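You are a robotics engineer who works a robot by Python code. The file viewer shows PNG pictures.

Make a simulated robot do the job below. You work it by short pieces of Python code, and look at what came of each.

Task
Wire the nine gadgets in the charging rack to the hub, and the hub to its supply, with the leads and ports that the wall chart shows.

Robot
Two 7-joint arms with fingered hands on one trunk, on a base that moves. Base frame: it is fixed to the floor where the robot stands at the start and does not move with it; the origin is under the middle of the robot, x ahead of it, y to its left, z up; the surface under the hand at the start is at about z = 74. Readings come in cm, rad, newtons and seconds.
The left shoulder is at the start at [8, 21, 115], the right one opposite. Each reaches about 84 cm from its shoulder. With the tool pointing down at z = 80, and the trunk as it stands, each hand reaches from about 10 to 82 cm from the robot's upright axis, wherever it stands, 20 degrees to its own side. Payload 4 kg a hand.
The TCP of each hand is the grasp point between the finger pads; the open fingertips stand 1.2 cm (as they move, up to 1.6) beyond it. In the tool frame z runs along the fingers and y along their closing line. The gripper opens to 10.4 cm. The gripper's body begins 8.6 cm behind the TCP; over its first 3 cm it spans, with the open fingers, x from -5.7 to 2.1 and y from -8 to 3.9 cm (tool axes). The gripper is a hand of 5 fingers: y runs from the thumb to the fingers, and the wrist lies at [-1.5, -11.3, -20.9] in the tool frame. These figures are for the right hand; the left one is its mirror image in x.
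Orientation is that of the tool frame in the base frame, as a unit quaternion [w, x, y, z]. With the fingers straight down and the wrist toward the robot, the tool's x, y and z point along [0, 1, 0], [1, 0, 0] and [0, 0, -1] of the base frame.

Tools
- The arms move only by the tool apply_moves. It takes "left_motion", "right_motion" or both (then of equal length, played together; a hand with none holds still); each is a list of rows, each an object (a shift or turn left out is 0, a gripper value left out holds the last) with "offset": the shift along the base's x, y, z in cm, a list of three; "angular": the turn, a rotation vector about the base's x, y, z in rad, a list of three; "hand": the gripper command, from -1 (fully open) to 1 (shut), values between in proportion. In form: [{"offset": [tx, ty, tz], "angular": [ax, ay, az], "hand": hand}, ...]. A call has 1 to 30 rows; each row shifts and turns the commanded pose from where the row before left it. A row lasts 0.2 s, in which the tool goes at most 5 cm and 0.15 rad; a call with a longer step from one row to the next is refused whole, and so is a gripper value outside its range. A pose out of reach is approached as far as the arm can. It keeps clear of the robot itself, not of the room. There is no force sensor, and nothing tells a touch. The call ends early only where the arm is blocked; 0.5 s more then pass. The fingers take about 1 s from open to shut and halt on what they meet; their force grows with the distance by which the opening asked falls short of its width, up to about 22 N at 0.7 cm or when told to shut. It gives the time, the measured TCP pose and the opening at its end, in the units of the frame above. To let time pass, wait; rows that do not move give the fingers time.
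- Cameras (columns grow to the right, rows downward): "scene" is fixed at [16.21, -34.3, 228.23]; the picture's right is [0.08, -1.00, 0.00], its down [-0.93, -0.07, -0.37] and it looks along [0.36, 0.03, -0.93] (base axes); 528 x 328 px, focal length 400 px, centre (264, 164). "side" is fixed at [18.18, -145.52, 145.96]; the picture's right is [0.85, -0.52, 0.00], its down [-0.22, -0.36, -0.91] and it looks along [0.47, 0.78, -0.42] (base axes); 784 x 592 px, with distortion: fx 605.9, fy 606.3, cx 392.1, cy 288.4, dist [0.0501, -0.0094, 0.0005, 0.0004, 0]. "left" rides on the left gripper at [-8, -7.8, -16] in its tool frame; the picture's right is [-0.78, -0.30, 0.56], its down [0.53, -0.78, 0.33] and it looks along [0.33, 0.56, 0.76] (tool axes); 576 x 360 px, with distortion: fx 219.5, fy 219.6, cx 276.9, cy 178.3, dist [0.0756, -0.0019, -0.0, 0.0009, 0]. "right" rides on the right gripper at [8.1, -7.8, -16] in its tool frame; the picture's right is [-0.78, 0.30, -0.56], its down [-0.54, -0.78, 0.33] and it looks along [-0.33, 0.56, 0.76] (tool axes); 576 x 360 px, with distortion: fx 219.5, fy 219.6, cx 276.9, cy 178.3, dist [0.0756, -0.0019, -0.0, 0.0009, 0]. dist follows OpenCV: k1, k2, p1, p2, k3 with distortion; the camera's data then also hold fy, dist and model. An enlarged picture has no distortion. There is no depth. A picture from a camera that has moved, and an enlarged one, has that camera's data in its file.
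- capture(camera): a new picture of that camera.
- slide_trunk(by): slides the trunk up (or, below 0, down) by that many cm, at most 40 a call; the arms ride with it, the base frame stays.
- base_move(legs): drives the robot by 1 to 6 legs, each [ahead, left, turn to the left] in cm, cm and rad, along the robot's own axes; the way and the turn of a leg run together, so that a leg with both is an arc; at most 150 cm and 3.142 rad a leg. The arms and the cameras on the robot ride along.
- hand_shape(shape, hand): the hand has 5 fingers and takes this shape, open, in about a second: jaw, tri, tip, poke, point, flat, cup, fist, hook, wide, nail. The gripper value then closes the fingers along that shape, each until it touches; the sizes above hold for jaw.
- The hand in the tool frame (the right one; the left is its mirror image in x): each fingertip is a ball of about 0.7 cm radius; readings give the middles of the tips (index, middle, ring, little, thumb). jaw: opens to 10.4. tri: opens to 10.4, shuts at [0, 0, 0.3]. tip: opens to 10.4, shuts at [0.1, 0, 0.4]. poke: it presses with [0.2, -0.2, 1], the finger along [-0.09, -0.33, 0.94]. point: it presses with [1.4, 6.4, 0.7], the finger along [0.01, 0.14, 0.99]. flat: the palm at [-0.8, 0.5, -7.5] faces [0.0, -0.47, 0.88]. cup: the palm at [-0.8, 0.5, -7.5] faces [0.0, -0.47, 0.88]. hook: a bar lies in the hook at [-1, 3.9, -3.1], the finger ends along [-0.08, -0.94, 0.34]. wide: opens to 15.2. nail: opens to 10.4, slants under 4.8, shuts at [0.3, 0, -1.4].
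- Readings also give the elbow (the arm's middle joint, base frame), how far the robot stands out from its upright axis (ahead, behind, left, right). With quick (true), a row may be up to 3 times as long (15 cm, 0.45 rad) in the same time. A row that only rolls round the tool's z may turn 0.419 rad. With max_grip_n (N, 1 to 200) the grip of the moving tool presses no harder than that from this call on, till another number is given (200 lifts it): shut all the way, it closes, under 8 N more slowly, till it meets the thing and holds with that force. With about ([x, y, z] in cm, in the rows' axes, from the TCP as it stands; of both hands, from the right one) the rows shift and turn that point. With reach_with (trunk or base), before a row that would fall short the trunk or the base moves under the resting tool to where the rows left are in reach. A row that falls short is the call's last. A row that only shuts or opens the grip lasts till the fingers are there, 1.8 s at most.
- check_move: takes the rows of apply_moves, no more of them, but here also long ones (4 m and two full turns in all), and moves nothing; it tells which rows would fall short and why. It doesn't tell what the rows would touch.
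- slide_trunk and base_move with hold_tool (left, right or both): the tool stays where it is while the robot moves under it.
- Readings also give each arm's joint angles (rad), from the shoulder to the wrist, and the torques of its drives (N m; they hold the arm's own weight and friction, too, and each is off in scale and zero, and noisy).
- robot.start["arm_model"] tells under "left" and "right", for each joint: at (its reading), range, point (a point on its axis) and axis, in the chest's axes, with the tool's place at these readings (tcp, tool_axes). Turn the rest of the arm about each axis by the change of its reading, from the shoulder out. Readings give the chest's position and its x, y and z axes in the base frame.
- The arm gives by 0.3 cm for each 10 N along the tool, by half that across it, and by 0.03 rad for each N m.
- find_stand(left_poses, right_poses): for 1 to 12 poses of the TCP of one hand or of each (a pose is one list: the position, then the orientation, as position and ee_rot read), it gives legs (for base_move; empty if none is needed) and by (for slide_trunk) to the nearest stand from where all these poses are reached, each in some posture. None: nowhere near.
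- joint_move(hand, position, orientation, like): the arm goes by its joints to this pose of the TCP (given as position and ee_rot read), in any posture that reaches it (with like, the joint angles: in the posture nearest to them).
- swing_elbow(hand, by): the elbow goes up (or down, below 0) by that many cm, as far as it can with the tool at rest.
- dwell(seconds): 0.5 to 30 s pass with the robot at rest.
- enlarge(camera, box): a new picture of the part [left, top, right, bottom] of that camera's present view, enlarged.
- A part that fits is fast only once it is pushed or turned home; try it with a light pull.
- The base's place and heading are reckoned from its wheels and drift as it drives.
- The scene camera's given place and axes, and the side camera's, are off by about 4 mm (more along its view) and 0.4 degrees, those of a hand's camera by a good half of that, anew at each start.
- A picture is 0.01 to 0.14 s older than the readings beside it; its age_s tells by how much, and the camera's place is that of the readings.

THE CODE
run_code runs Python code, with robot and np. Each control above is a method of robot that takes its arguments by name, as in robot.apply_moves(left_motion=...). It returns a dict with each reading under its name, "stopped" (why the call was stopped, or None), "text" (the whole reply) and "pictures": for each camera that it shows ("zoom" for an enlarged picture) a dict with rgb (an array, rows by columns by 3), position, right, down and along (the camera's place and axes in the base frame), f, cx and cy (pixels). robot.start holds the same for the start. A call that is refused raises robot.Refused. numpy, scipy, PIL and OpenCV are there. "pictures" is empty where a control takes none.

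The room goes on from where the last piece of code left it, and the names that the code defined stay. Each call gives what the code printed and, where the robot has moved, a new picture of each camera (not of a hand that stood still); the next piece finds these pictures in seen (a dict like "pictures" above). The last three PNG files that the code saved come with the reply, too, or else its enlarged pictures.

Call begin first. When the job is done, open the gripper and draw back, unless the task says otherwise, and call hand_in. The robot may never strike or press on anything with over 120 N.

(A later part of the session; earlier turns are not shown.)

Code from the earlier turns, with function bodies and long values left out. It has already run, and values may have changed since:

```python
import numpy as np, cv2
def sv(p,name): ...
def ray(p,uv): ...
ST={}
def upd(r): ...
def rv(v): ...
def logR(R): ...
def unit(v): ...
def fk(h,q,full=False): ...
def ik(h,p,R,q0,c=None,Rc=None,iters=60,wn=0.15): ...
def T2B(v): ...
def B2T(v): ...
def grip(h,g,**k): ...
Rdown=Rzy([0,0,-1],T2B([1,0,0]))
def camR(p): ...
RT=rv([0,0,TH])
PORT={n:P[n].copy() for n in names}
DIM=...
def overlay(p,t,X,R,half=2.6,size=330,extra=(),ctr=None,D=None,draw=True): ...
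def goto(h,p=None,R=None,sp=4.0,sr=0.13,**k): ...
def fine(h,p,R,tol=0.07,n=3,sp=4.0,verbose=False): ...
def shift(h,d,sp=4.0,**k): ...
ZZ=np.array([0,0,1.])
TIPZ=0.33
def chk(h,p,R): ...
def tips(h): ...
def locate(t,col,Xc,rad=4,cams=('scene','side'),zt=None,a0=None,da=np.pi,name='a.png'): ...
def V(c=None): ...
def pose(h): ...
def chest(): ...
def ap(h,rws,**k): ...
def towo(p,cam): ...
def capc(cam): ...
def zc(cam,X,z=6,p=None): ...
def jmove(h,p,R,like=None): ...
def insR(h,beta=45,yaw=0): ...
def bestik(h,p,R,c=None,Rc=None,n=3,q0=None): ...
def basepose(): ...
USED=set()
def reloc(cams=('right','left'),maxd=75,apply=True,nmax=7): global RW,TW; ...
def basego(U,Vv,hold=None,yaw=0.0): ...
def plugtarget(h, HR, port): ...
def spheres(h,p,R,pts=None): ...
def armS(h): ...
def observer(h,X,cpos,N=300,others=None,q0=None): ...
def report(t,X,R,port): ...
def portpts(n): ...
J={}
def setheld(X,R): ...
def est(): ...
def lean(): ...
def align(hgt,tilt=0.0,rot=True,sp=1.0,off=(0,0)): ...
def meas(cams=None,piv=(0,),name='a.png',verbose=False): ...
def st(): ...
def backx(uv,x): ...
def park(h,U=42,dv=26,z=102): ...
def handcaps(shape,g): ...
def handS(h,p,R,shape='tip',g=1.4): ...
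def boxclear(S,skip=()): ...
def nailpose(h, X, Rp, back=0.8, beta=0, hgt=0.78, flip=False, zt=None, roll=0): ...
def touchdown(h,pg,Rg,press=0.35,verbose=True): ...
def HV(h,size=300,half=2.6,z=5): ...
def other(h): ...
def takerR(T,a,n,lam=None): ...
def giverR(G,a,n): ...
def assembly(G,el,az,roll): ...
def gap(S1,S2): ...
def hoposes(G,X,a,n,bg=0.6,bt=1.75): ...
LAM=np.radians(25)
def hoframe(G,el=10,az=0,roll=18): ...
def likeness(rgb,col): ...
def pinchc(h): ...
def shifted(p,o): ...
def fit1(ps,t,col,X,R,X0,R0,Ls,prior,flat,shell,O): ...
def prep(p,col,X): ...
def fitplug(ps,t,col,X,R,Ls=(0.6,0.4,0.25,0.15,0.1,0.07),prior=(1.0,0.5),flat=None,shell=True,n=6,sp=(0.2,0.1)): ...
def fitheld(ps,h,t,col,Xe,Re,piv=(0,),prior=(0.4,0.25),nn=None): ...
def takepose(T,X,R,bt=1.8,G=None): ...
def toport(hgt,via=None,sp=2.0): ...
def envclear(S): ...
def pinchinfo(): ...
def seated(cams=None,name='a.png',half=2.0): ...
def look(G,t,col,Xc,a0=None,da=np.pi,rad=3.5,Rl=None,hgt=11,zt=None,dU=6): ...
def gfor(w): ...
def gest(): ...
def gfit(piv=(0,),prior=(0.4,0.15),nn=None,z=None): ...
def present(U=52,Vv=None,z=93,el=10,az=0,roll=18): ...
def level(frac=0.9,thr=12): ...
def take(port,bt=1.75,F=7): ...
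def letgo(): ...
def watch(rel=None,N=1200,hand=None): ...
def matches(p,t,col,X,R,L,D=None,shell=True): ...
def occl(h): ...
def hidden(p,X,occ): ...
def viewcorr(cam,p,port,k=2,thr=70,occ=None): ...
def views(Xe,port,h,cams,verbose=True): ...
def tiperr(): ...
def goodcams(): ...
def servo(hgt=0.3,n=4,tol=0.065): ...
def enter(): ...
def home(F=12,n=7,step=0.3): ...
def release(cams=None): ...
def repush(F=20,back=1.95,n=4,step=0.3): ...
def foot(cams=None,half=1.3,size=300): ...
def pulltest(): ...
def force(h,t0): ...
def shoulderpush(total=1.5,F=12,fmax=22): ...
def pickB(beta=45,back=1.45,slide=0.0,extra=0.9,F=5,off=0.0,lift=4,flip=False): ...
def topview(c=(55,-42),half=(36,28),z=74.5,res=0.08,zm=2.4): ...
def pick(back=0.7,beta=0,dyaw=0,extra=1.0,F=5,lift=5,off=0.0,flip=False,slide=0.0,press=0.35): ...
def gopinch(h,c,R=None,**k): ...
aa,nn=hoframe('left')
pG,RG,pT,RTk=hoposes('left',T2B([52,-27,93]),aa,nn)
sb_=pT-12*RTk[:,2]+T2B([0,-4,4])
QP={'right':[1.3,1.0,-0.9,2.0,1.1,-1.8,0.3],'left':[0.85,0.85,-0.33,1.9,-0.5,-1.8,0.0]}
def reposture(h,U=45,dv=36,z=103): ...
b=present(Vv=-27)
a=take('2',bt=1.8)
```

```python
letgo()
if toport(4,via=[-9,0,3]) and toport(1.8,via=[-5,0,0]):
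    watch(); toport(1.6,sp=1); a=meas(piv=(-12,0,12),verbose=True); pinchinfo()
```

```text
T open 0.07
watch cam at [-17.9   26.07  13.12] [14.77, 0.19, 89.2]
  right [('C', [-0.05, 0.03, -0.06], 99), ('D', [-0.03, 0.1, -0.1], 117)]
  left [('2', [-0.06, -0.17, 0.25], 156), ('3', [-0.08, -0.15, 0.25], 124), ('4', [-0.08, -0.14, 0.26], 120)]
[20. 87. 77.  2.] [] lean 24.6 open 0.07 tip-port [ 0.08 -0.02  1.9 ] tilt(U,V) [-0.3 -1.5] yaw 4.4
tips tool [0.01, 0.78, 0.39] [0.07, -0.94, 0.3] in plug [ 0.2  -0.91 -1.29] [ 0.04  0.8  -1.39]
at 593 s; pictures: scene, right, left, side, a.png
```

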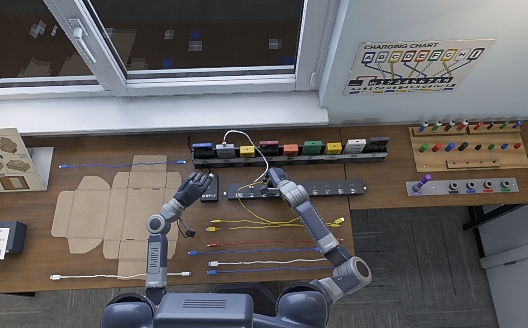

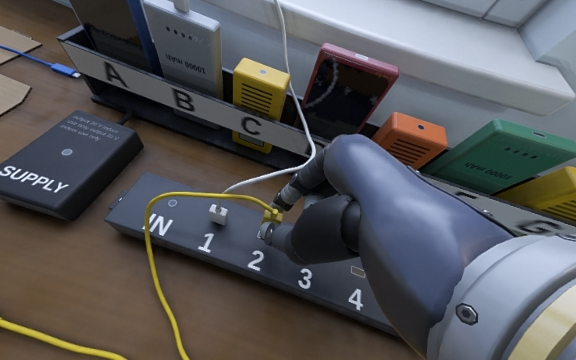

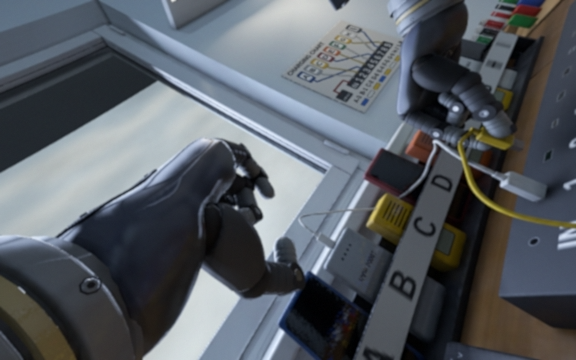

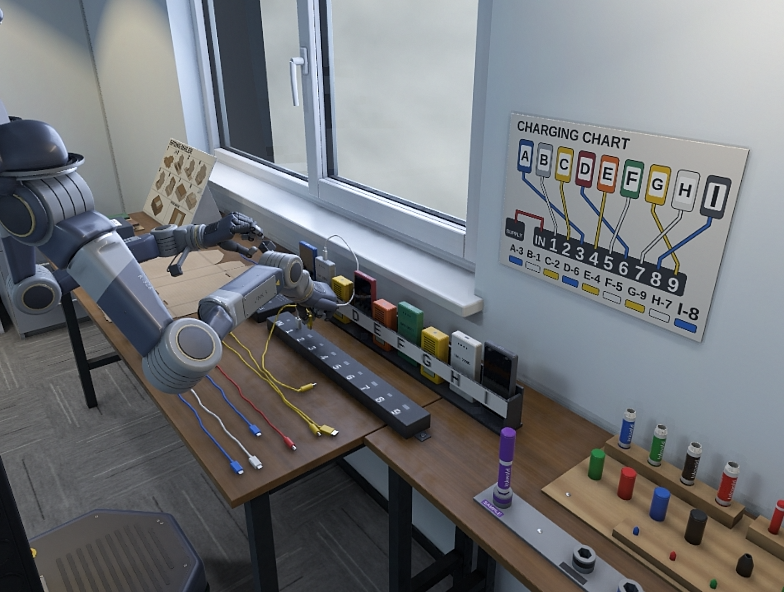

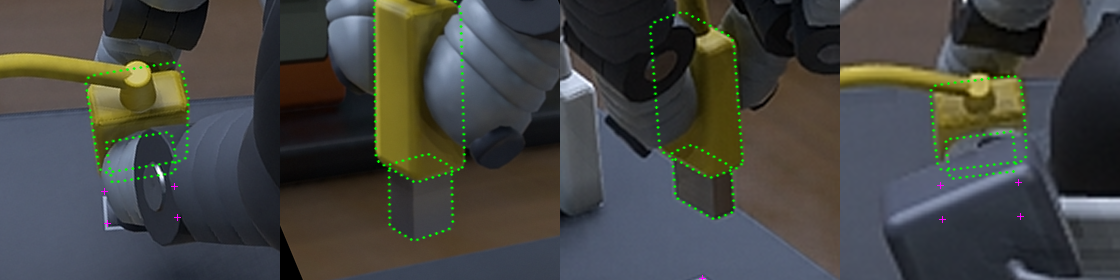

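```python
def push1(F=12,n=5,step=0.3,fmax=11):
    h=J['h']; sl=DIM[J['t']]['sl']; firm=False; t0=J['t0']
    for i in range(n):
        e,tl=tiperr()
        if not firm and e[2]<-0.25 and F: grip(h,1.0,max_grip_n=F); firm=True
        cor=np.clip(np.radians(tl)*1.8*0.7,-0.12,0.12)*(np.abs(tl)>1.5)
        shift(h,T2B([cor[0],cor[1],-step]),sp=0.16); f=force(h,t0); J['im']=meas(J['cams']); e2,tl=tiperr(); pc=(pinchc(h)-J['X'])@J['R']
        print('   gap',round(sl+e2[2],2),'f',f,'pinch',pc.round(2))
        if np.abs(tl).max()>11 or np.abs(e2[:2]).max()>0.25 or J['s'].sum()<30: return False
        if sl+e2[2]<0.1 or (e2[2]<-0.33 and (pc[2]>-1.1 or -f[2]>fmax)): break
    J['f']=f
    return bool(e2[2]<-0.3)
def relax():
    h=J['h']; f=force(h,J['t0']); shift(h,[0,0,float(np.clip(-f[2]*0.045,0.05,0.9))])
def finish(fmax=16):
    h=J['h']; relax(); grip(h,0.58); shift(h,[0,0,0.8]); seated(name=None)
    d=shoulderpush(2.1,fmax=fmax); shift(h,[0,0,min(d*0.6,0.9)]); grip(h,0.55)
    m=1 if h=='right' else -1; side=-pose(h)[1][:,0]*m; side[2]=0; shift(h,unit(side)*2.2+[0,0,0.8],sp=1); return seated(name=None)
def insert(F=12):
    J['cams']=goodcams(); ok=servo(); ims=[J['im']]; J['t0']=np.array(ST[J['h']+'_joint torques'])
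    if ok:
        ok=enter(); ims.append(J['im'])
        if ok:
            ok=push1(F=F); ims.append(J['im'])
            if ok: b=finish(); ims.append(cv2.resize(b,ims[0].shape[1::-1]))
    print('insert',ok); sv(np.vstack(ims[:1]+ims[1:][-2:]),'a.png'); return ok
insert()
```

```text
[25. 87. 85.] [] lean 26.5 open 0.07 tip-port [-0.18  0.    0.4 ] tilt(U,V) [0.1 0.6] yaw 0.6
[24. 91. 80.] [] lean 26.5 open 0.07 tip-port [0.02 0.06 0.15] tilt(U,V) [-0.   0.7] yaw 0.7
[26. 65. 50.] [] lean 26.6 open 0.07 tip-port [ 0.02  0.05 -0.14] tilt(U,V) [-0.2  1.1] yaw -0.5
[22. 64. 50.] [] lean 26.7 open 0.06 tip-port [ 0.    0.04 -0.3 ] tilt(U,V) [-1.7 -0.6] yaw 1.4
   gap 0.6 f [ 0.3  0.7 -7.1] pinch [ 0.05 -0.04 -1.3 ]
[23. 64. 47.] [] lean 26.7 open 0.02 tip-port [ 0.01  0.03 -0.44] tilt(U,V) [-2.2 -2.8] yaw 1.7
   gap 0.46 f [-2.3  0.2 -8. ] pinch [ 0.25  0.01 -1.32]
[26. 61. 37.] [] lean 26.6 open 0.03 tip-port [ 0.    0.01 -0.78] tilt(U,V) [-3.  -2.2] yaw 1.4
   gap 0.12 f [-1.   0.4 -8.7] pinch [ 0.09 -0.05 -1.27]
[24. 59. 34.] [] lean 26.5 open 0.03 tip-port [-0.01  0.03 -0.96] tilt(U,V) [-2.1  0. ] yaw 1.5
   gap -0.06 f [ -1.1  -0.3 -10.9] pinch [ 0.17 -0.04 -1.34]
seated: gap -0.06 [54. 79. 61.] tip-port [-0.01 -0.   -0.96] tilt(U,V) [-1.6 -0.3] yaw 0.1
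   push 0.3 [-0.3 -0.9 -5.7] [-0.09 -0.03  3.11] 0.0
   push 0.6 [-0.5 -2.3 -9.6] [0.05 0.16 3.19] 0.0
   push 0.9 [ -1.2  -2.7 -12.7] [0.03 0.   3.05] 0.0
   push 1.2 [  1.2  -2.1 -16.5] [0.07 0.01 2.82] 0.0
seated: gap -0.05 [48. 85. 49.] tip-port [-0.01  0.02 -0.95] tilt(U,V) [-0.2  0. ] yaw 0.3
insert True
at 611 s; pictures: scene, right, side, a.png
```

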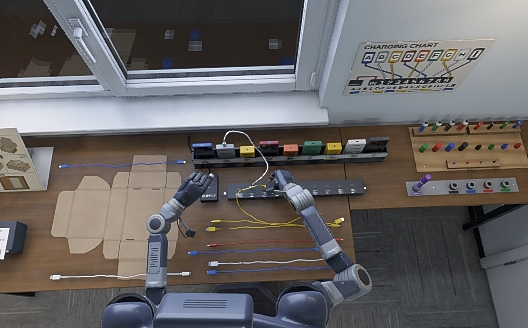

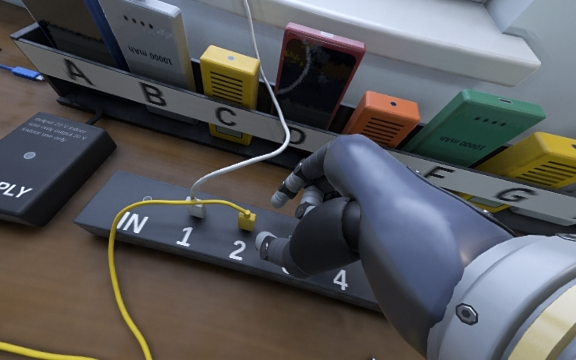

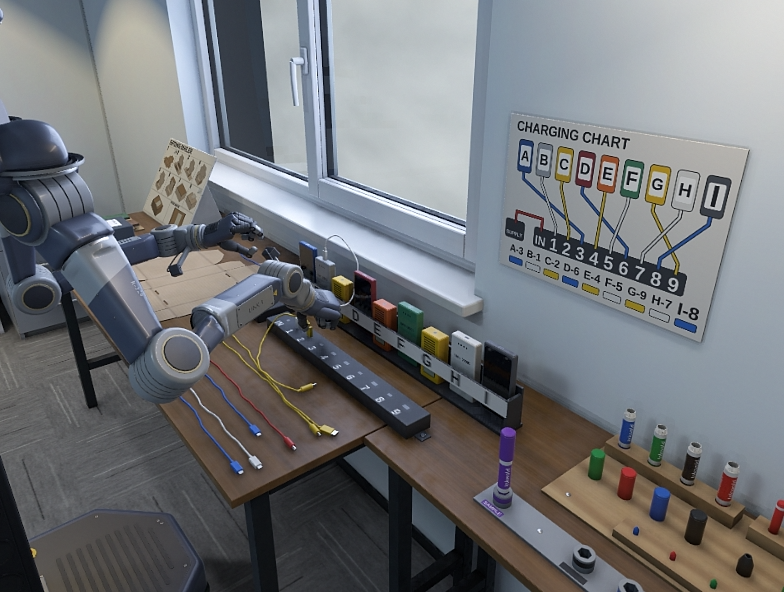

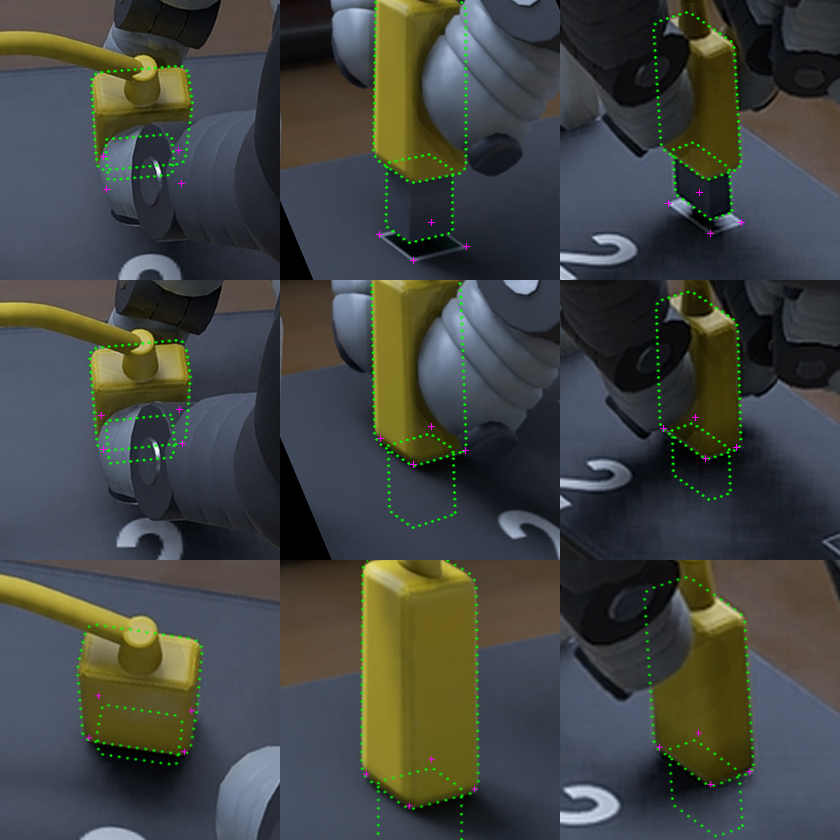

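```python
def away(U=44,dv=34,z=100):
    h=J['h']; USED.add(J['port']); m=1 if h=='right' else -1
    shift(h,T2B([-1.5,-4*m,1.5]),sp=1.5); shift(h,T2B([-7,-3*m,4]),sp=2.5); shift(h,T2B([-5,-3*m,6]),sp=3.5)
away()
a=look('right','B','yellow',T2B([52,-53,74]),a0=T2B([1,0,0]),da=1.2,rad=2.5); sv(a,'a.png')
for G in('left','right'):
    for dy in(0,0.3,-0.3):
        pg,Rg=nailpose(G,J['X'],rv([0,0,dy])@J['R'],back=0.6); b=bestik(G,pg,Rg,n=2); print(G,dy,round(b[0],2),B2T(b[2][3]),boxclear(handS(G,pg,Rg,'nail',1.75),skip=('table','table2')))
```

```text
lying [ 52.76 -52.64  74.63] [ 1.   -0.04 -0.  ] [112.]
coarse 1.04
left 0 -3.01 [ 33.7  -20.87 105.26] {'hub': 0.7, 'rack': 14.03, 'E': 15.13, 'D': 15.99}
left 0.3 0.26 [ 33.56 -18.15 102.27] {'hub': 0.44, 'rack': 13.75, 'E': 15.11, 'F': 16.09}
left -0.3 -33.43 [ 33.75 -24.13 110.91] {'hub': 1.03, 'D': 12.85, 'rack': 12.95, 'E': 12.96}
right 0 0.59 [ 23.57 -64.92  98.26] {'hub': 0.59, 'rack': 13.97, 'E': 15.29, 'G': 16.1}
right 0.3 0.49 [ 27.36 -65.12 100.68] {'hub': 1.0, 'rack': 13.42, 'G': 13.63, 'F': 13.74}
right -0.3 0.67 [ 19.94 -63.01  95.43] {'hub': 0.42, 'rack': 13.7, 'E': 15.02, 'F': 16.16}
at 617 s; pictures: scene, right, side, a.png
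```

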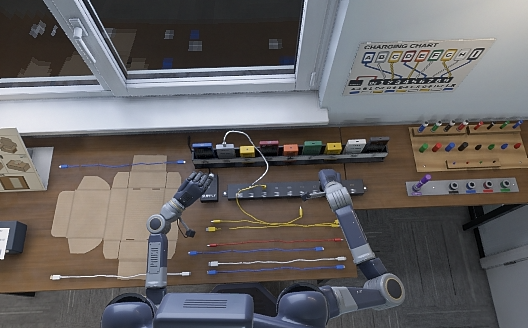

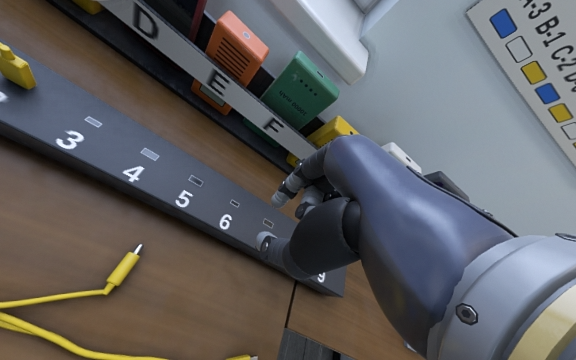

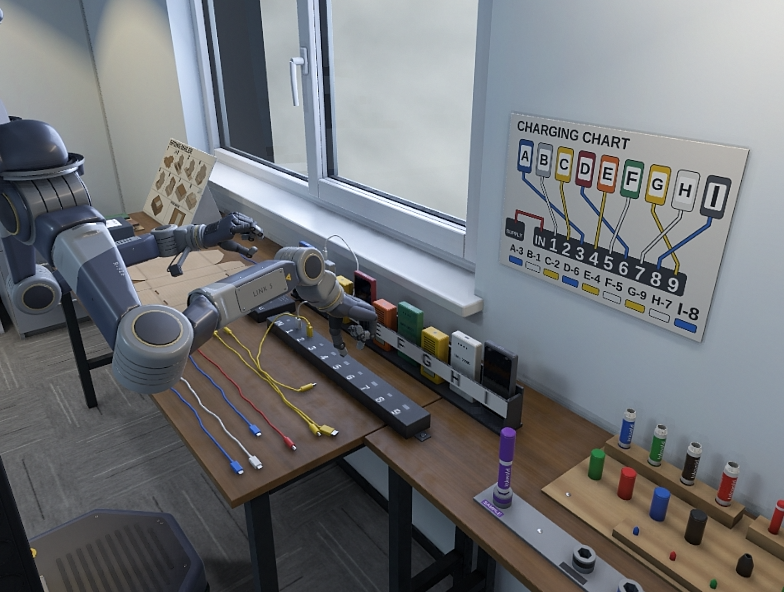

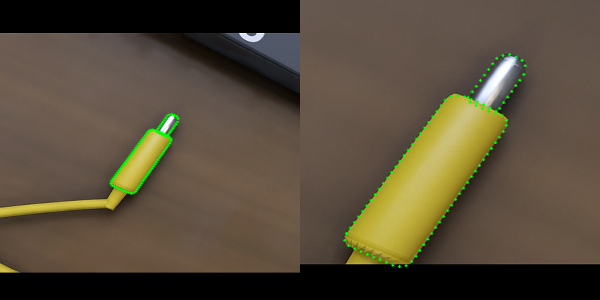

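```python
def dens(pl,n=12): pl=np.array(pl,float); return np.vstack([np.linspace(a,b,n,endpoint=False) for a,b in zip(pl[:-1],pl[1:])]+[pl[-1:]])
def trace3(p1,pl1,p2,pl2):
    A=[ray(p1,u) for u in dens(pl1,4)]; B=[ray(p2,u) for u in dens(pl2,6)]
    D=np.array([[abs((b[0]-a[0])@unit(np.cross(a[1],b[1]))) for b in B] for a in A]); Cc=np.full(D.shape,1e9); Cc[0,0]=D[0,0]
    for i in range(len(A)):
        for j in range(len(B)):
            if i or j: Cc[i,j]=D[i,j]+min(Cc[i-1,j] if i else 1e9,Cc[i,j-1] if j else 1e9,Cc[i-1,j-1] if i and j else 1e9)
    i,j=len(A)-1,len(B)-1; out=[]
    while i or j:
        a,b=A[i],B[j]; t=np.linalg.lstsq(np.c_[a[1],-b[1]],b[0]-a[0],rcond=None)[0]; out.append(a[0]+t[0]*a[1])
        _,i,j=min((Cc[k,l],k,l) for k,l in((i-1,j),(i,j-1),(i-1,j-1)) if k>=0 and l>=0)
    return np.array(out[::-1])
CAB={'w1':trace3(capc('scene'),[(225,142),(226,135),(232,131),(243,132),(254,145),(265,160),(267,168),(258,181),(252,186)],capc('side'),[(325,256),(327,238),(336,236),(350,245),(357,262),(353,295),(345,302),(310,300),(298,312)])}
print((CAB['w1']@RT)[::6].round(1).tolist())
def plugS():
    c=[PORT[n]+[0,0,z] for n in USED for z in(0.5,1.3,2.1,2.9)]; return np.array(c),np.full(len(c),0.75)
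def cabS(): c=np.vstack(list(CAB.values())); return c,np.full(len(c),0.2)
def triS(h,p,R):
    S=handS(h,p,R,'tip',1.2); m=1 if h=='right' else -1
    ex=np.array([[.85,1.0,.35],[-.85,1.0,.35],[.85,1.9,-1.3],[-.85,2.1,-1.2],[.7,3.8,-2.7],[-1,4.2,-2.5]])*[m,1,1]
    return np.vstack([S[0],p+ex@R.T]),np.r_[S[1],[.72,.72,.92,.92,.95,.95]]
for T in('right','left'):
  for yaw in(0,25,50,75,95):
    m=1 if T=='right' else -1; R=rv([0,0,-m*np.radians(yaw)])@takerR(T,-ZZ,T2B([-1,0,0]),np.radians(18)); p=PORT['C']+[0,0,1.9]-R[:,2]*TIPZ; S=triS(T,p,R)
    u,v,_=basepose(); print(T,yaw,boxclear(S,skip=('C',)),'plugs',round(gap(S,plugS()),1),'cable',round(gap(S,cabS()),1),'ik',[round(bestik(T,p,R,T2B([6.5,vb,119]),RT,n=1)[0],2) for vb in(-25,-36)])
```

```text
[[76.0, -24.2, 90.3], [76.2, -24.9, 94.3], [78.0, -26.6, 94.4], [79.0, -30.2, 92.3], [78.1, -33.1, 88.2], [74.2, -37.2, 83.3], [69.7, -39.3, 84.2], [64.0, -37.9, 85.6], [61.2, -34.4, 82.4]]
right 0 {'D': 0.15, 'rackback': 2.0, 'B': 3.64, 'rack': 4.67} plugs 6.2 cable 0.6 ik [0.97, 0.82]
right 25 {'D': 0.03, 'rackback': 2.1, 'B': 4.03, 'rack': 4.67} plugs 6.7 cable 0.8 ik [0.83, 0.82]
right 50 {'D': -0.37, 'rackback': 2.3, 'B': 3.48, 'rack': 4.67} plugs 6.0 cable 0.9 ik [0.6, 0.59]
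right 75 {'D': 0.07, 'rackback': 2.42, 'B': 2.87, 'rack': 4.67} plugs 4.7 cable 0.9 ik [0.43, -2.76]
right 95 {'D': 0.78, 'B': 2.53, 'rackback': 2.55, 'rack': 4.67} plugs 3.7 cable 1.1 ik [-6.52, -34.92]
left 0 {'B': 1.72, 'rackback': 2.0, 'D': 3.34, 'rack': 4.67} plugs 1.3 cable -0.7 ik [0.71, 0.89]
left 25 {'B': 1.55, 'rackback': 2.1, 'D': 3.84, 'rack': 4.67} plugs 1.4 cable 0.3 ik [0.68, 0.81]
left 50 {'B': 1.09, 'rackback': 2.3, 'D': 3.32, 'rack': 4.67} plugs 2.5 cable 1.4 ik [0.35, 0.66]
left 75 {'B': 1.08, 'D': 2.4, 'rackback': 2.42, 'rack': 4.67} plugs 2.4 cable 1.9 ik [-20.05, 0.42]
left 95 {'D': 1.73, 'B': 1.96, 'rackback': 2.55, 'rack': 4.67} plugs 3.2 cable 1.6 ik [-45.34, -15.57]
at 617 s; pictures: none, as the robot has not moved
```

```python
_handS0=handS
def handS(h,p,R,shape='tip',g=1.4):
    if shape!='tri': return _handS0(h,p,R,shape,g)
    S=_handS0(h,p,R,'tip',g); m=1 if h=='right' else -1; gg=g-0.15
    ex=np.array([[.85,gg,.35],[-.85,gg,.35],[.85,gg+.45,-.5],[-.85,gg+.5,-.45],[.85,gg+.9,-1.3],[-.85,gg+1.1,-1.2],[.8,gg+1.8,-2],[-.9,gg+2.1,-1.9],[.7,gg+2.8,-2.7],[-1,gg+3.2,-2.5]])*[m,1,1]
    return np.vstack([S[0],p+ex@R.T]),np.r_[S[1],[.72,.72,.8,.8,.92,.92,.9,.9,.95,.95]]
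def tshape(): return 'tri' if J['t']=='B' else 'tip'
def present(U=52,Vv=None,z=93,el=10,az=0,roll=18):
    global LAM
    LAM=np.radians(16 if J['t']=='B' else 25)
    G=J['G']; T=other(G); m=1 if G=='left' else -1
    if Vv is None: Vv=basepose()[1]
    a,n=hoframe(G,el,az,roll); XH=T2B([U,Vv,z]); J['ho']=(XH,a,n); pG,RG,pT,RTk=hoposes(G,XH,a,n)
    sb_=pT-12*RTk[:,2]+T2B([0,-4*m,4]); c=chk(T,sb_,RTk)
    if not c.startswith('every'): print('T',c); return None
    goto(T,sb_,RTk)
    if ST[T+'_shape']!=tshape(): upd(robot.hand_shape(shape=tshape(),hand=T))
    grip(T,0.5 if J['t']=='B' else 0.55)
    p0,R0=pose(G); goto(G,np.r_[(p0*0.7+pG*0.3)[:2],max(pG[2]-3,p0[2])],rv(logR(RG@R0.T)*0.3)@R0,sp=2,sr=0.1); goto(G,pG,RG,sp=2,sr=0.1); print('open',ST[G+'_opening'],B2T(ST[G+'_elbow']),B2T(ST[T+'_elbow']))
    return gfit(piv=(-40,-25,-10,10,25,40),nn=2)
goto('left',T2B([44,0,98]),Rdown)
a=pick(back=0.6,dyaw=0.0,lift=7); sv(a,'a.png')
if a is not None and ST['right_opening']>0.3: b=present(Vv=-28); sv(np.hstack([a,b]),'a.png')
```

```text
clear {'hub': 0.59, 'rack': 13.97, 'E': 15.29, 'G': 16.1}
corr [-0.01 -0.24  0.  ] [74.]
down [ 0.05  0.15 -0.17] [0.74, 0.7] [-0.83, 9.47, 2.45, 1.14, 0.02, 0.13, 0.03]
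opening 0.75 [0.46, 0.93, -1.49] [0.31, -1.21, -1.62]
open 0.66 [ 24.24 -55.66  92.55] [15.9   5.29 90.68]
gfit [62. 19.] [ 52.23 -27.98  93.13] axis [-0.03 -0.99 -0.11] pinch at [-0.1   0.11 -0.32] off [-0.21 -0.36]
at 646 s; pictures: scene, right, left, side, a.png
```

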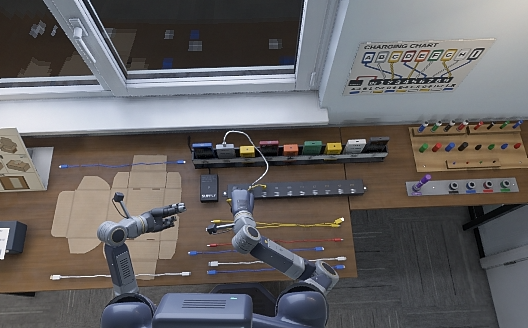

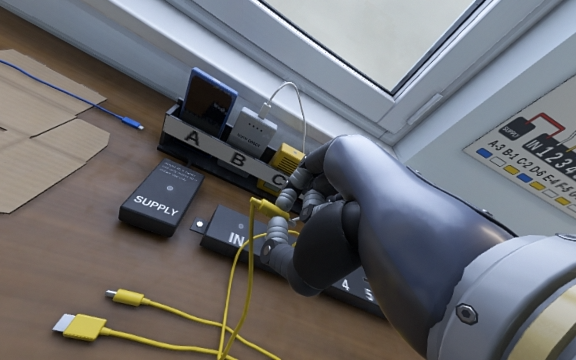

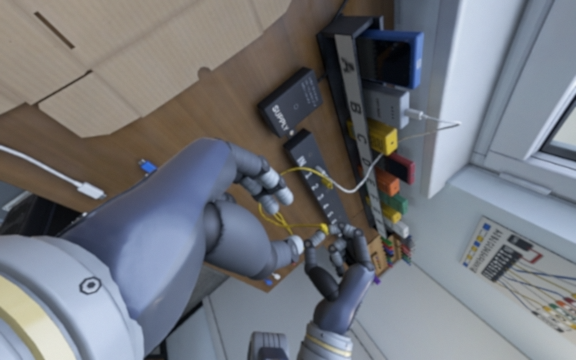

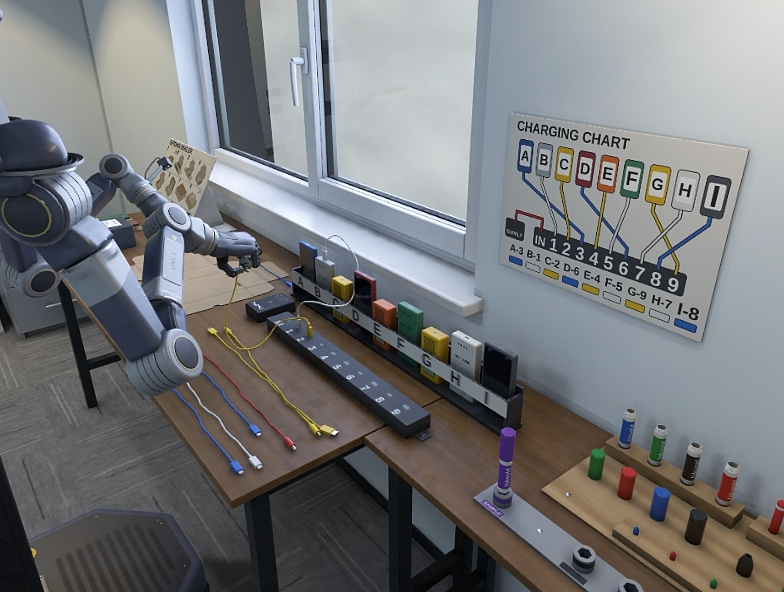

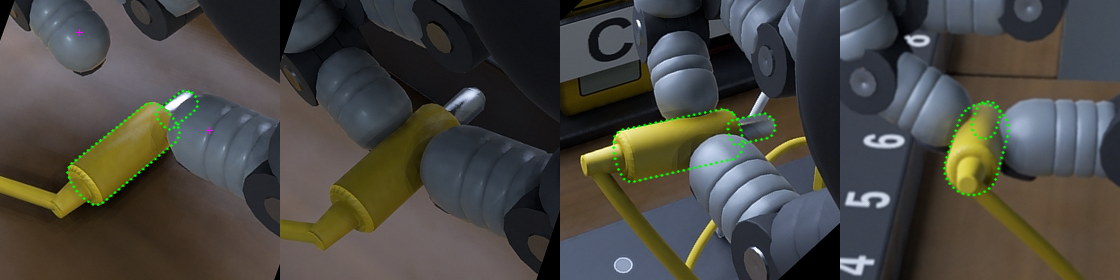

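```python
def takepose(T,X,R,bt=1.8,G=None):
    a=R[:,2]; zG=-pose(other(T))[1][:,2]
    n=R[:,1]*np.sign(R[:,1]@zG) if J['t']!='B' else unit(np.cross(a,pose(other(T))[1][:,1])); n=n*np.sign(n@zG)
    RTk=takerR(T,a,n); loc=[0.05*(1 if T=='right' else -1),-0.05,TIPZ] if J['t']!='B' else [0,0.1,0.35]
    return X-bt*a-RTk@loc,RTk
def take(port,bt=1.75,F=7,sweep=False,ax=1.0):
    G=J['G']; T=other(G); m=1 if T=='right' else -1; X,R=gest(); pT,RTk=takepose(T,X,R,bt); SG=handS(G,*pose(G),'nail',DIM[J['t']]['w']/2+.62)
    zt=RTk[:,2]; a=R[:,2]; xi=unit(RTk[:,0]*m-a*(a@RTk[:,0]*m))
    way=[pT-ax*a-5.5*xi-6*zt,pT-ax*a-5.5*xi,pT-ax*a] if sweep else [pT-9*zt,pT-2.2*zt]
    g=gap(SG,handS(T,pT,RTk,tshape(),1.15)); gw=min(gap(SG,handS(T,w0*f+w1*(1-f),RTk,tshape(),1.95)) for w0,w1 in zip(way,way[1:]+[pT]) for f in np.linspace(0,1,7))
    c=chk(T,pT,RTk); print('gap',round(g,2),round(gw,2),c)
    if g<-0.1 or gw<0.05 or not c.startswith('every'): return None
    for w in way[:-1]: goto(T,w,RTk,sp=2.5)
    fine(T,way[-1],RTk,n=1,sp=1.2)
    X0=X; im=gfit(prior=(0.3,0.1),nn=3); X,R=J['X'],J['R']
    if J['s'].sum()<40 or np.linalg.norm(X-X0)>0.6: print('CHECK'); return im
    pT,RTk=takepose(T,X,R,bt); fine(T,pT,RTk,n=2,sp=0.8)
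    grip(T,1.0,max_grip_n=F); upd(robot.dwell(seconds=0.5)); print('T',ST[T+'_opening'],ST[T+'_fingertips'][:2],ST[T+'_fingertips'][4])
    J.update(h=T,port=port,cams=(T,G,'side','scene')); setheld(X,R)
    return np.hstack([im]+[overlay(zc(c,X,4),J['t'],X,R,half=3,size=280,extra=tips(T),draw=False) for c in(G,T)])
a=take('C',bt=1.85,sweep=True,ax=1.1)
if a is not None: sv(a,'a.png')
```

```text
gap 0.35 0.9 every row is in reach
gfit [62. 19.] [ 52.27 -28.04  93.17] axis [-0.02 -0.99 -0.11] pinch at [-0.17  0.12 -0.25] off [-0.16 -0.39]
T 0.2 [[-0.77, 0.55, 0.29], [0.79, 1.11, 0.5]] [0.0, -0.77, 0.31]
at 655 s; pictures: scene, left, side, a.png
```

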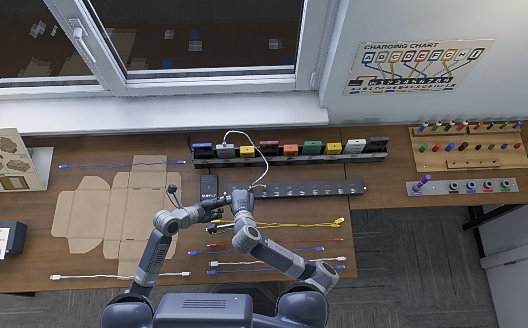

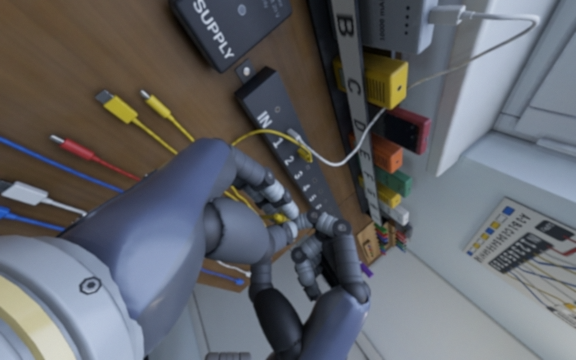

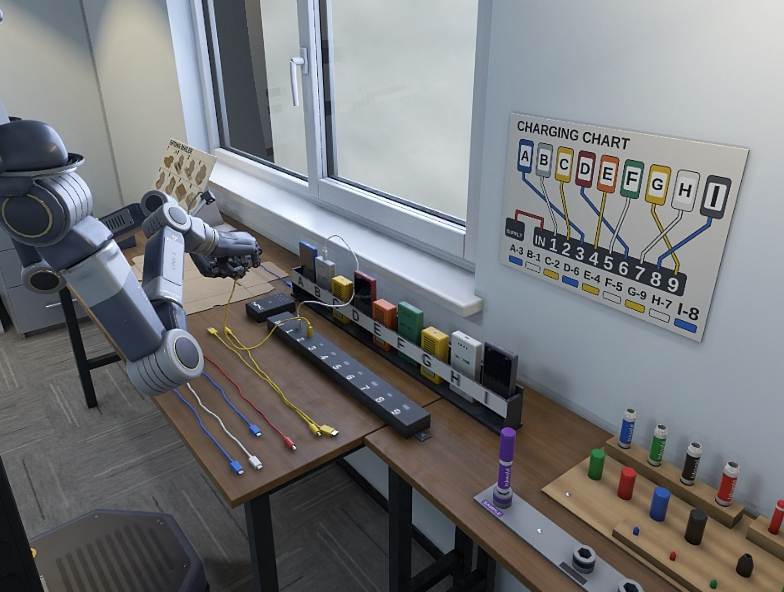

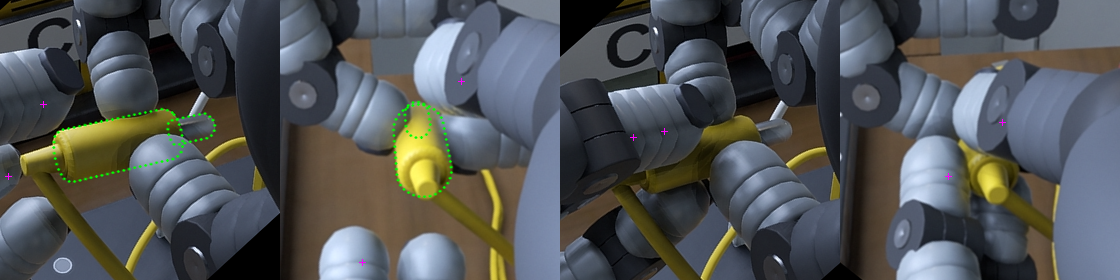

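```python
grip('left',0.58); im=gfit(prior=(0.3,0.1),nn=3); X,R=J['X'],J['R']; pT,RTk=takepose('left',X,R,1.85); print(RTk.T@(pT-pose('left')[0]))
shift('left',pose('left')[1]@[0.35,0,0]); print(RTk.T@(pT-pose('left')[0]))
grip('left',1.0,max_grip_n=7); upd(robot.dwell(seconds=0.5)); print(ST['left_fingertips']); setheld(X,R)
sv(np.hstack([im]+[overlay(zc(c,X,4),'B',X,R,half=3,size=280,extra=tips('left'),draw=False) for c in('right','left')]),'a.png')
```

```text
gfit [29. 23.] [ 52.25 -27.97  92.77] axis [ 0.   -0.96 -0.27] pinch at [-0.    0.38 -0.33] off [0.32 0.  ]
[-0.03  0.08 -0.02]
[-0.3  -0.06  0.03]
[[-1.01, 0.67, 0.54], [0.96, 0.83, 0.48], [2.45, -0.61, -6.45], [3.66, -0.63, -6.86], [0.0, -0.9, 0.32]]
at 659 s; pictures: scene, left, side, a.png
```

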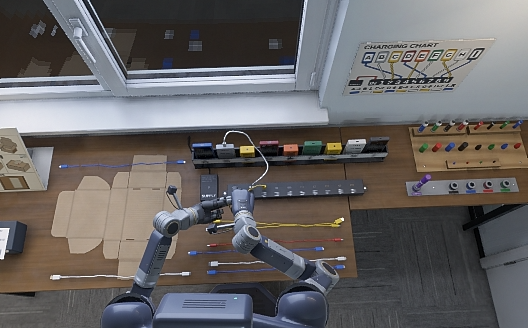

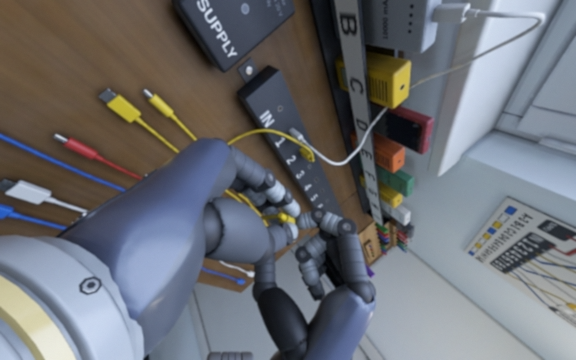

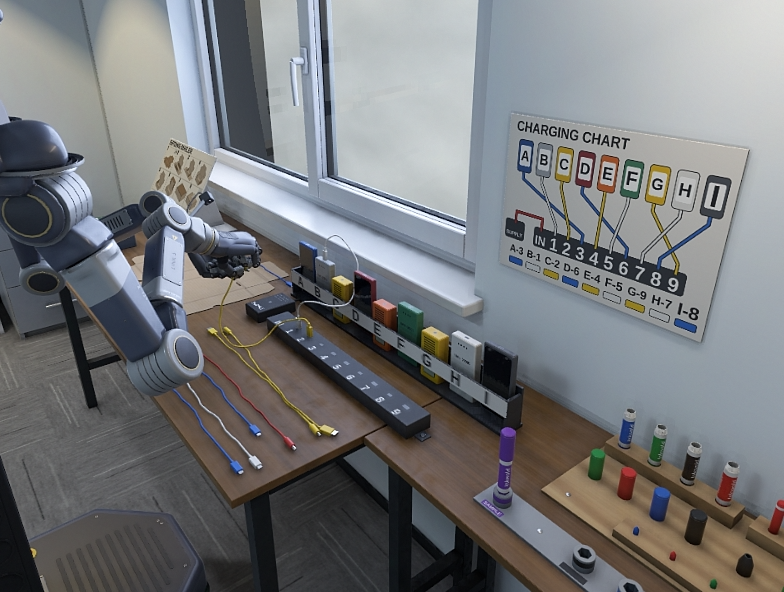

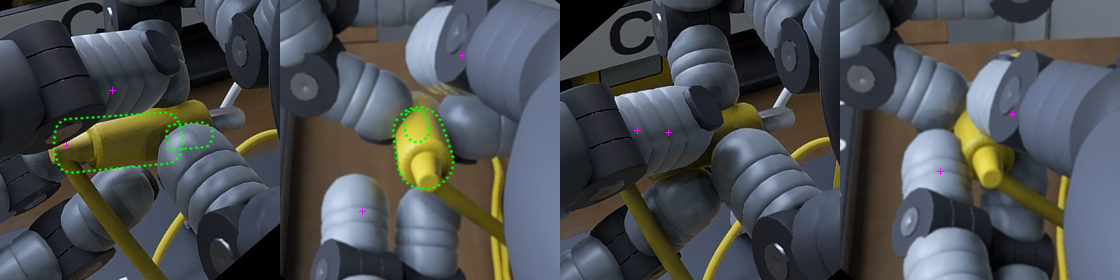

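```python
def toport(hgt,via=None,sp=2.0):
    h=J['h']; m=1 if h=='right' else -1; X,R=est(); Rn=rv([0,0,-m*np.radians(J.get('yaw',0))])@takerR(h,-ZZ,T2B([-1,0,0]))@J['HR']
    z=-ZZ
    if J['t']!='B': x=T2B([0,1,0])*np.sign(Rn[:,0]@T2B([0,1,0])); Rp=np.c_[x,np.cross(z,x),z]
    else: ax=np.cross(Rn[:,2],z); Rp=rv(unit(ax)*np.arcsin(min(1,np.linalg.norm(ax))))@Rn
    Rh=Rp@J['HR'].T; ph=PORT[J['port']]+[0,0,DIM[J['t']]['sl']+hgt]-Rh@J['HX']
    if via is not None: ph=ph+T2B(via)
    c=chk(h,ph,Rh)
    if not c.startswith('every'): print(c); return False
    goto(h,ph,Rh,sp=sp,sr=0.1); return True
def meas(cams=None,piv=(0,),name='a.png',verbose=False,axial=(0,)):
    h,t=J['h'],J['t']; Xe,Re=est(); ps=views(Xe,J['port'],h,cams or J['cams'],verbose); best=None
    for d in axial:
        qs=[dict(p) for p in ps]; X,R,s=fitheld(qs,h,t,J['col'],Xe+Re[:,2]*d,Re,piv)
        if best is None or s.sum()>best[2].sum(): best=(X,R,s,qs)
    X,R,s,ps=best; setheld(X,R); J['ps']=ps; J['s']=s
    print(s,['nocorr' for p in ps if p.get('nocorr')],'lean',lean(),end=' '); report(t,X,R,J['port'])
    im=np.hstack([overlay(p,t,X,R,half=2.5,size=280,extra=portpts(J['port']),ctr=X-R[:,2]*0.4) for p in ps])
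    if name: sv(im,name)
    return im
Rb=J['R']; a_=unit(Rb[:,2]+[0,0,0.1]); setheld(pinchc('left')+a_*1.9,rv(np.cross(Rb[:,2],a_))@Rb); J['yaw']=35
letgo(); print(ST['left_fingertips'])
if toport(9,via=[-12,0,0]) and toport(3.5):
    print(ST['left_joint angles'],B2T(ST['left_elbow'])); watch(rel=[-24,-22,13]); a=meas(piv=(-12,0,12),verbose=True,axial=(-0.4,0.3)); pinchinfo()
```

```text
T open 0.01
[[-0.87, 0.58, 0.54], [0.87, 0.7, 0.51], [2.51, -0.52, -6.46], [3.7, -0.61, -6.86], [0.0, -0.9, 0.32]]
[-0.286, 1.393, -1.318, 0.532, 0.702, -1.237, 1.597] [ 42.61 -10.19 113.3 ]
watch cam at [-24.24 -23.59  15.2 ] [31.83, -69.73, 110.83]
  left [('C', [-0.16, 0.15, 0.02], 187), ('D', [-0.11, 0.19, -0.04], 177), ('IN', [-0.11, 0.08, 0.06], 201)]
  right [('C', [-0.01, 0.11, 0.15], 85), ('D', [-0.01, 0.11, 0.12], 127)]
[22. 77.  3.  0.] [] lean 15.6 tip-port [ 0.27 -0.65  3.37] tilt(U,V) [ -0.9 -16.8] yaw 
tips tool [-0.94, 0.47, 0.54] [0.13, -0.83, 0.31] in plug [ 0.98 -0.03 -1.94] [-0.18  1.2  -1.99]
at 674 s; pictures: scene, right, left, side, a.png
```

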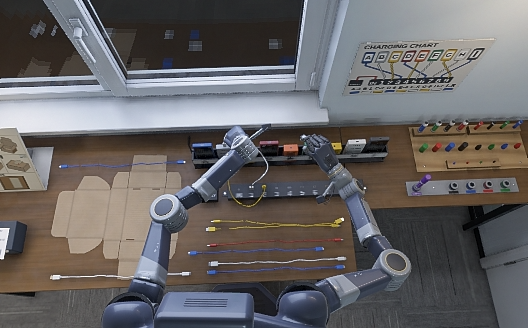

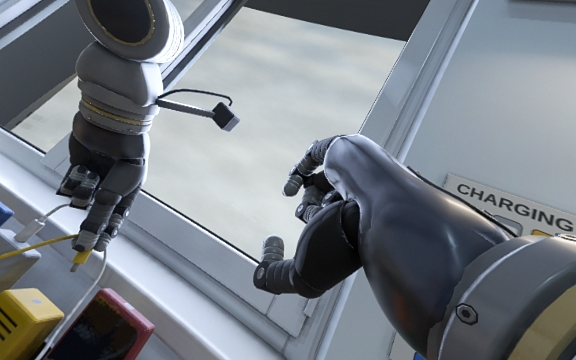

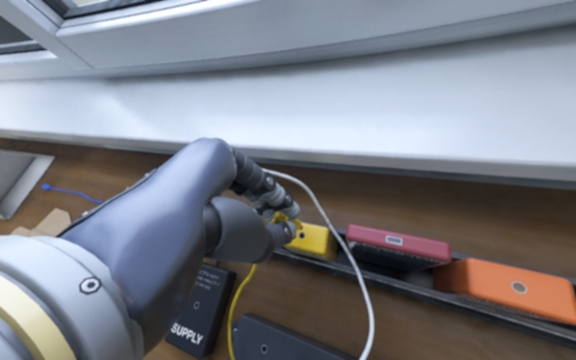

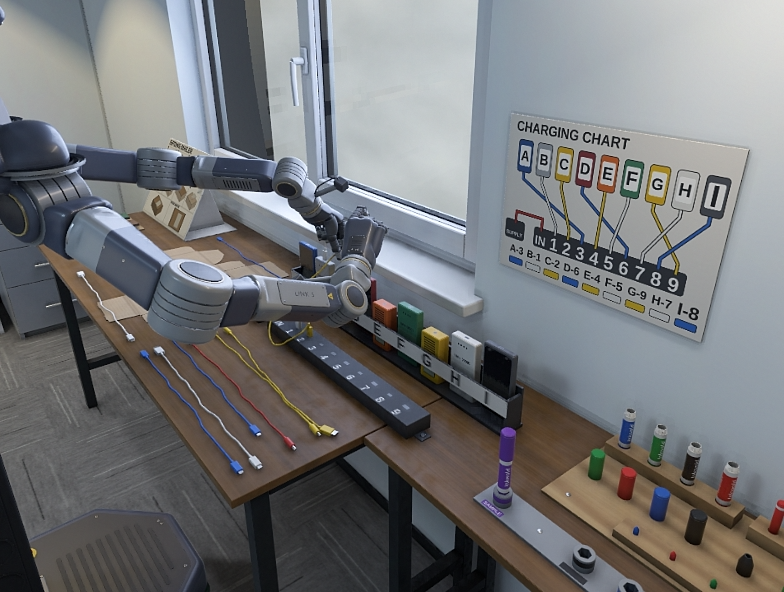

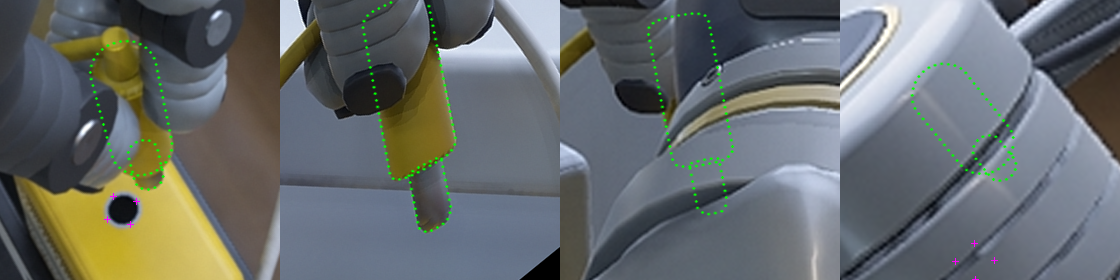

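```python
SIDEPOS=capc('side')['position']
def sight(S,X):
    d=unit(SIDEPOS-X); return min(np.linalg.norm(np.cross(c-X,d))-r if (c-X)@d>0 else 99 for c,r in S)
def watch(rel=None,N=1500,hand=None,keep=True):
    G=hand or other(J['h']); m=1 if G=='left' else -1; X=PORT[J['port']]+[0,0,1]
    rel=rel or ([-16,27*m,13] if X[2]<82 else [-20,26*m,12])
    ob=observer(G,X,PORT[J['port']]+T2B(rel),N=N,q0=ST[G+'_joint angles']); c_,Rc=chest()
    if keep and G=='right':
        sc=[sight(spheres(G,o[1],o[2],(Rc@fk(G,o[3],True)[2].T).T+c_),X) for o in ob]; ob=[o for o,s_ in zip(ob,sc) if s_>2]+[o for o,s_ in zip(ob,sc) if s_<=2]; print('sight',np.round(sorted(sc)[::-1][:3],1))
    for o in ob[:5]:
        c=chk(G,o[1],o[2])
        if c.startswith('every'):
            p0,R0=pose(G); mid=(p0+o[1])/2+T2B([-3,2*m,2]); goto(G,mid,rv(logR(o[2]@R0.T)/2)@R0); goto(G,o[1],o[2]); print('watch cam at',B2T(capc(G)['position']-PORT[J['port']]),B2T(ST[G+'_elbow'])); return True
    print('no watch pose',len(ob)); return False
align(2.0); print(ST['left_joint angles'],boxclear(handS('left',*pose('left'),'tri',1.1),skip=('C',)))
watch(rel=[-30,-12,10],N=2500); a=meas(piv=(-8,8),verbose=True); pinchinfo()
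```

```text
[-0.627, 1.422, -1.388, 0.035, 0.623, -1.218, 1.454] {'D': 3.56, 'B': 4.22, 'rackback': 5.31, 'rack': 7.78}
sight [2.3 1.2 1.1]
watch cam at [-30.84  -7.07   7.65] [ 15.51 -69.75 101.  ]
  left [('C', [-0.07, 0.18, 0.09], 126), ('D', [-0.01, 0.21, 0.04], 150), ('SUP', [-0.07, 0.08, 0.09], 182)]
  right [('C', [0.0, 0.09, 0.08], 114), ('E', [0.05, 0.13, 0.05], 105), ('3', [0.08, 0.02, 0.08], 174)]
[19. 54. 55.  0.] [] lean 6.8 tip-port [-0.14 -0.01  1.87] tilt(U,V) [1.9 2. ] yaw 
tips tool [-0.94, 0.47, 0.54] [0.13, -0.83, 0.31] in plug [ 0.94 -0.26 -1.99] [-0.18  1.01 -2.08]
at 679 s; pictures: scene, right, left, side, a.png
```

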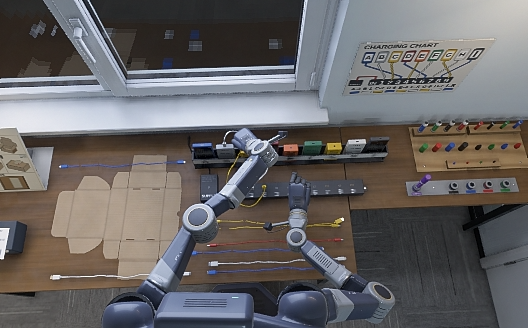

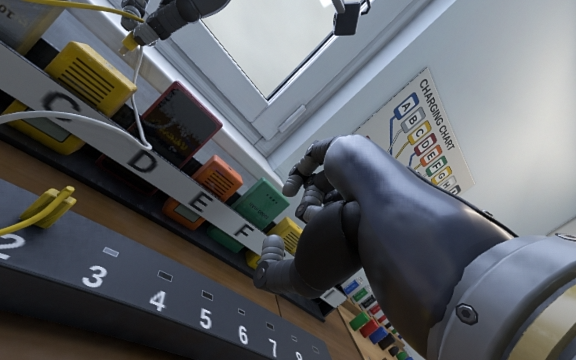

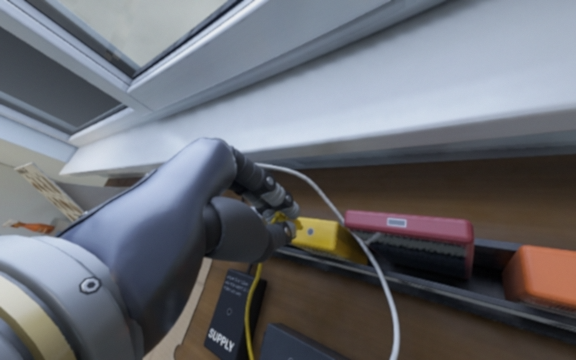

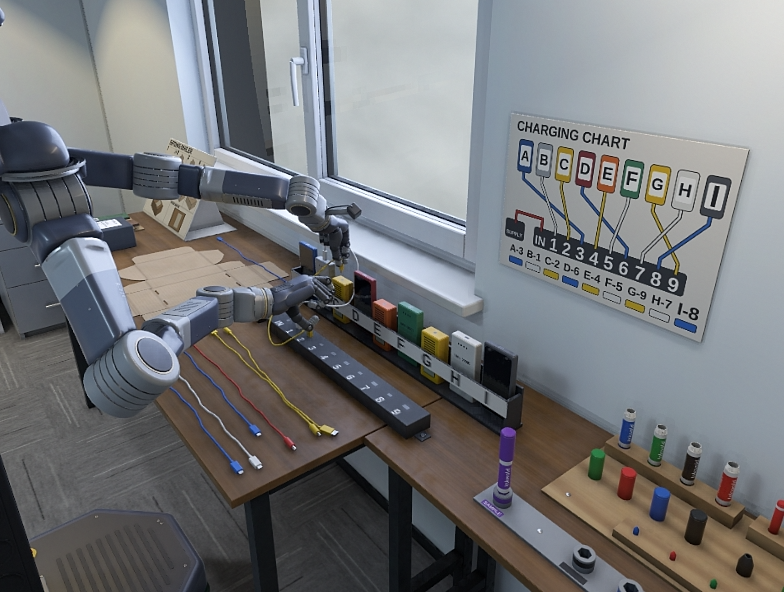

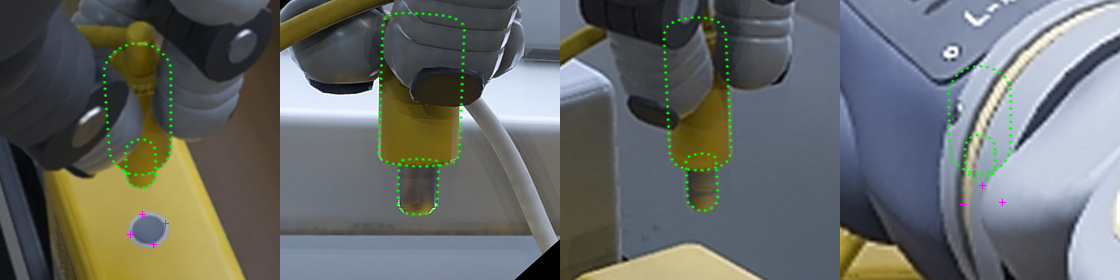

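```python
def yawhand(deg):
    h=J['h']; X,R=est(); p1,R1=pose(h); Q=rv([0,0,np.radians(deg)]); goto(h,X+Q@(p1-X),Q@R1,sp=1,sr=0.06)
yawhand(-10); basego(6.7,-33,hold='both'); print(ST['left_joint angles'],B2T(ST['right_elbow']))
J['cams']=('left','right','side'); a=meas(verbose=True)
```

```text
base [  6.25 -33.12   0.01] None
[-0.08, 1.36, -1.478, 0.812, 0.604, -1.306, 1.454] [ 19.49 -73.26  96.71]
  left [('C', [-0.07, 0.16, 0.06], 125), ('D', [-0.01, 0.19, 0.02], 152), ('SUP', [-0.07, 0.07, 0.08], 179)]
  right [('C', [0.08, -0.21, 0.16], 109), ('3', [0.16, -0.2, 0.22], 169)]
[20. 50. 54.] [] lean 6.7 tip-port [-0.02  0.02  1.85] tilt(U,V) [1.6 1.5] yaw
at 682 s; pictures: scene, left, side, a.png
```

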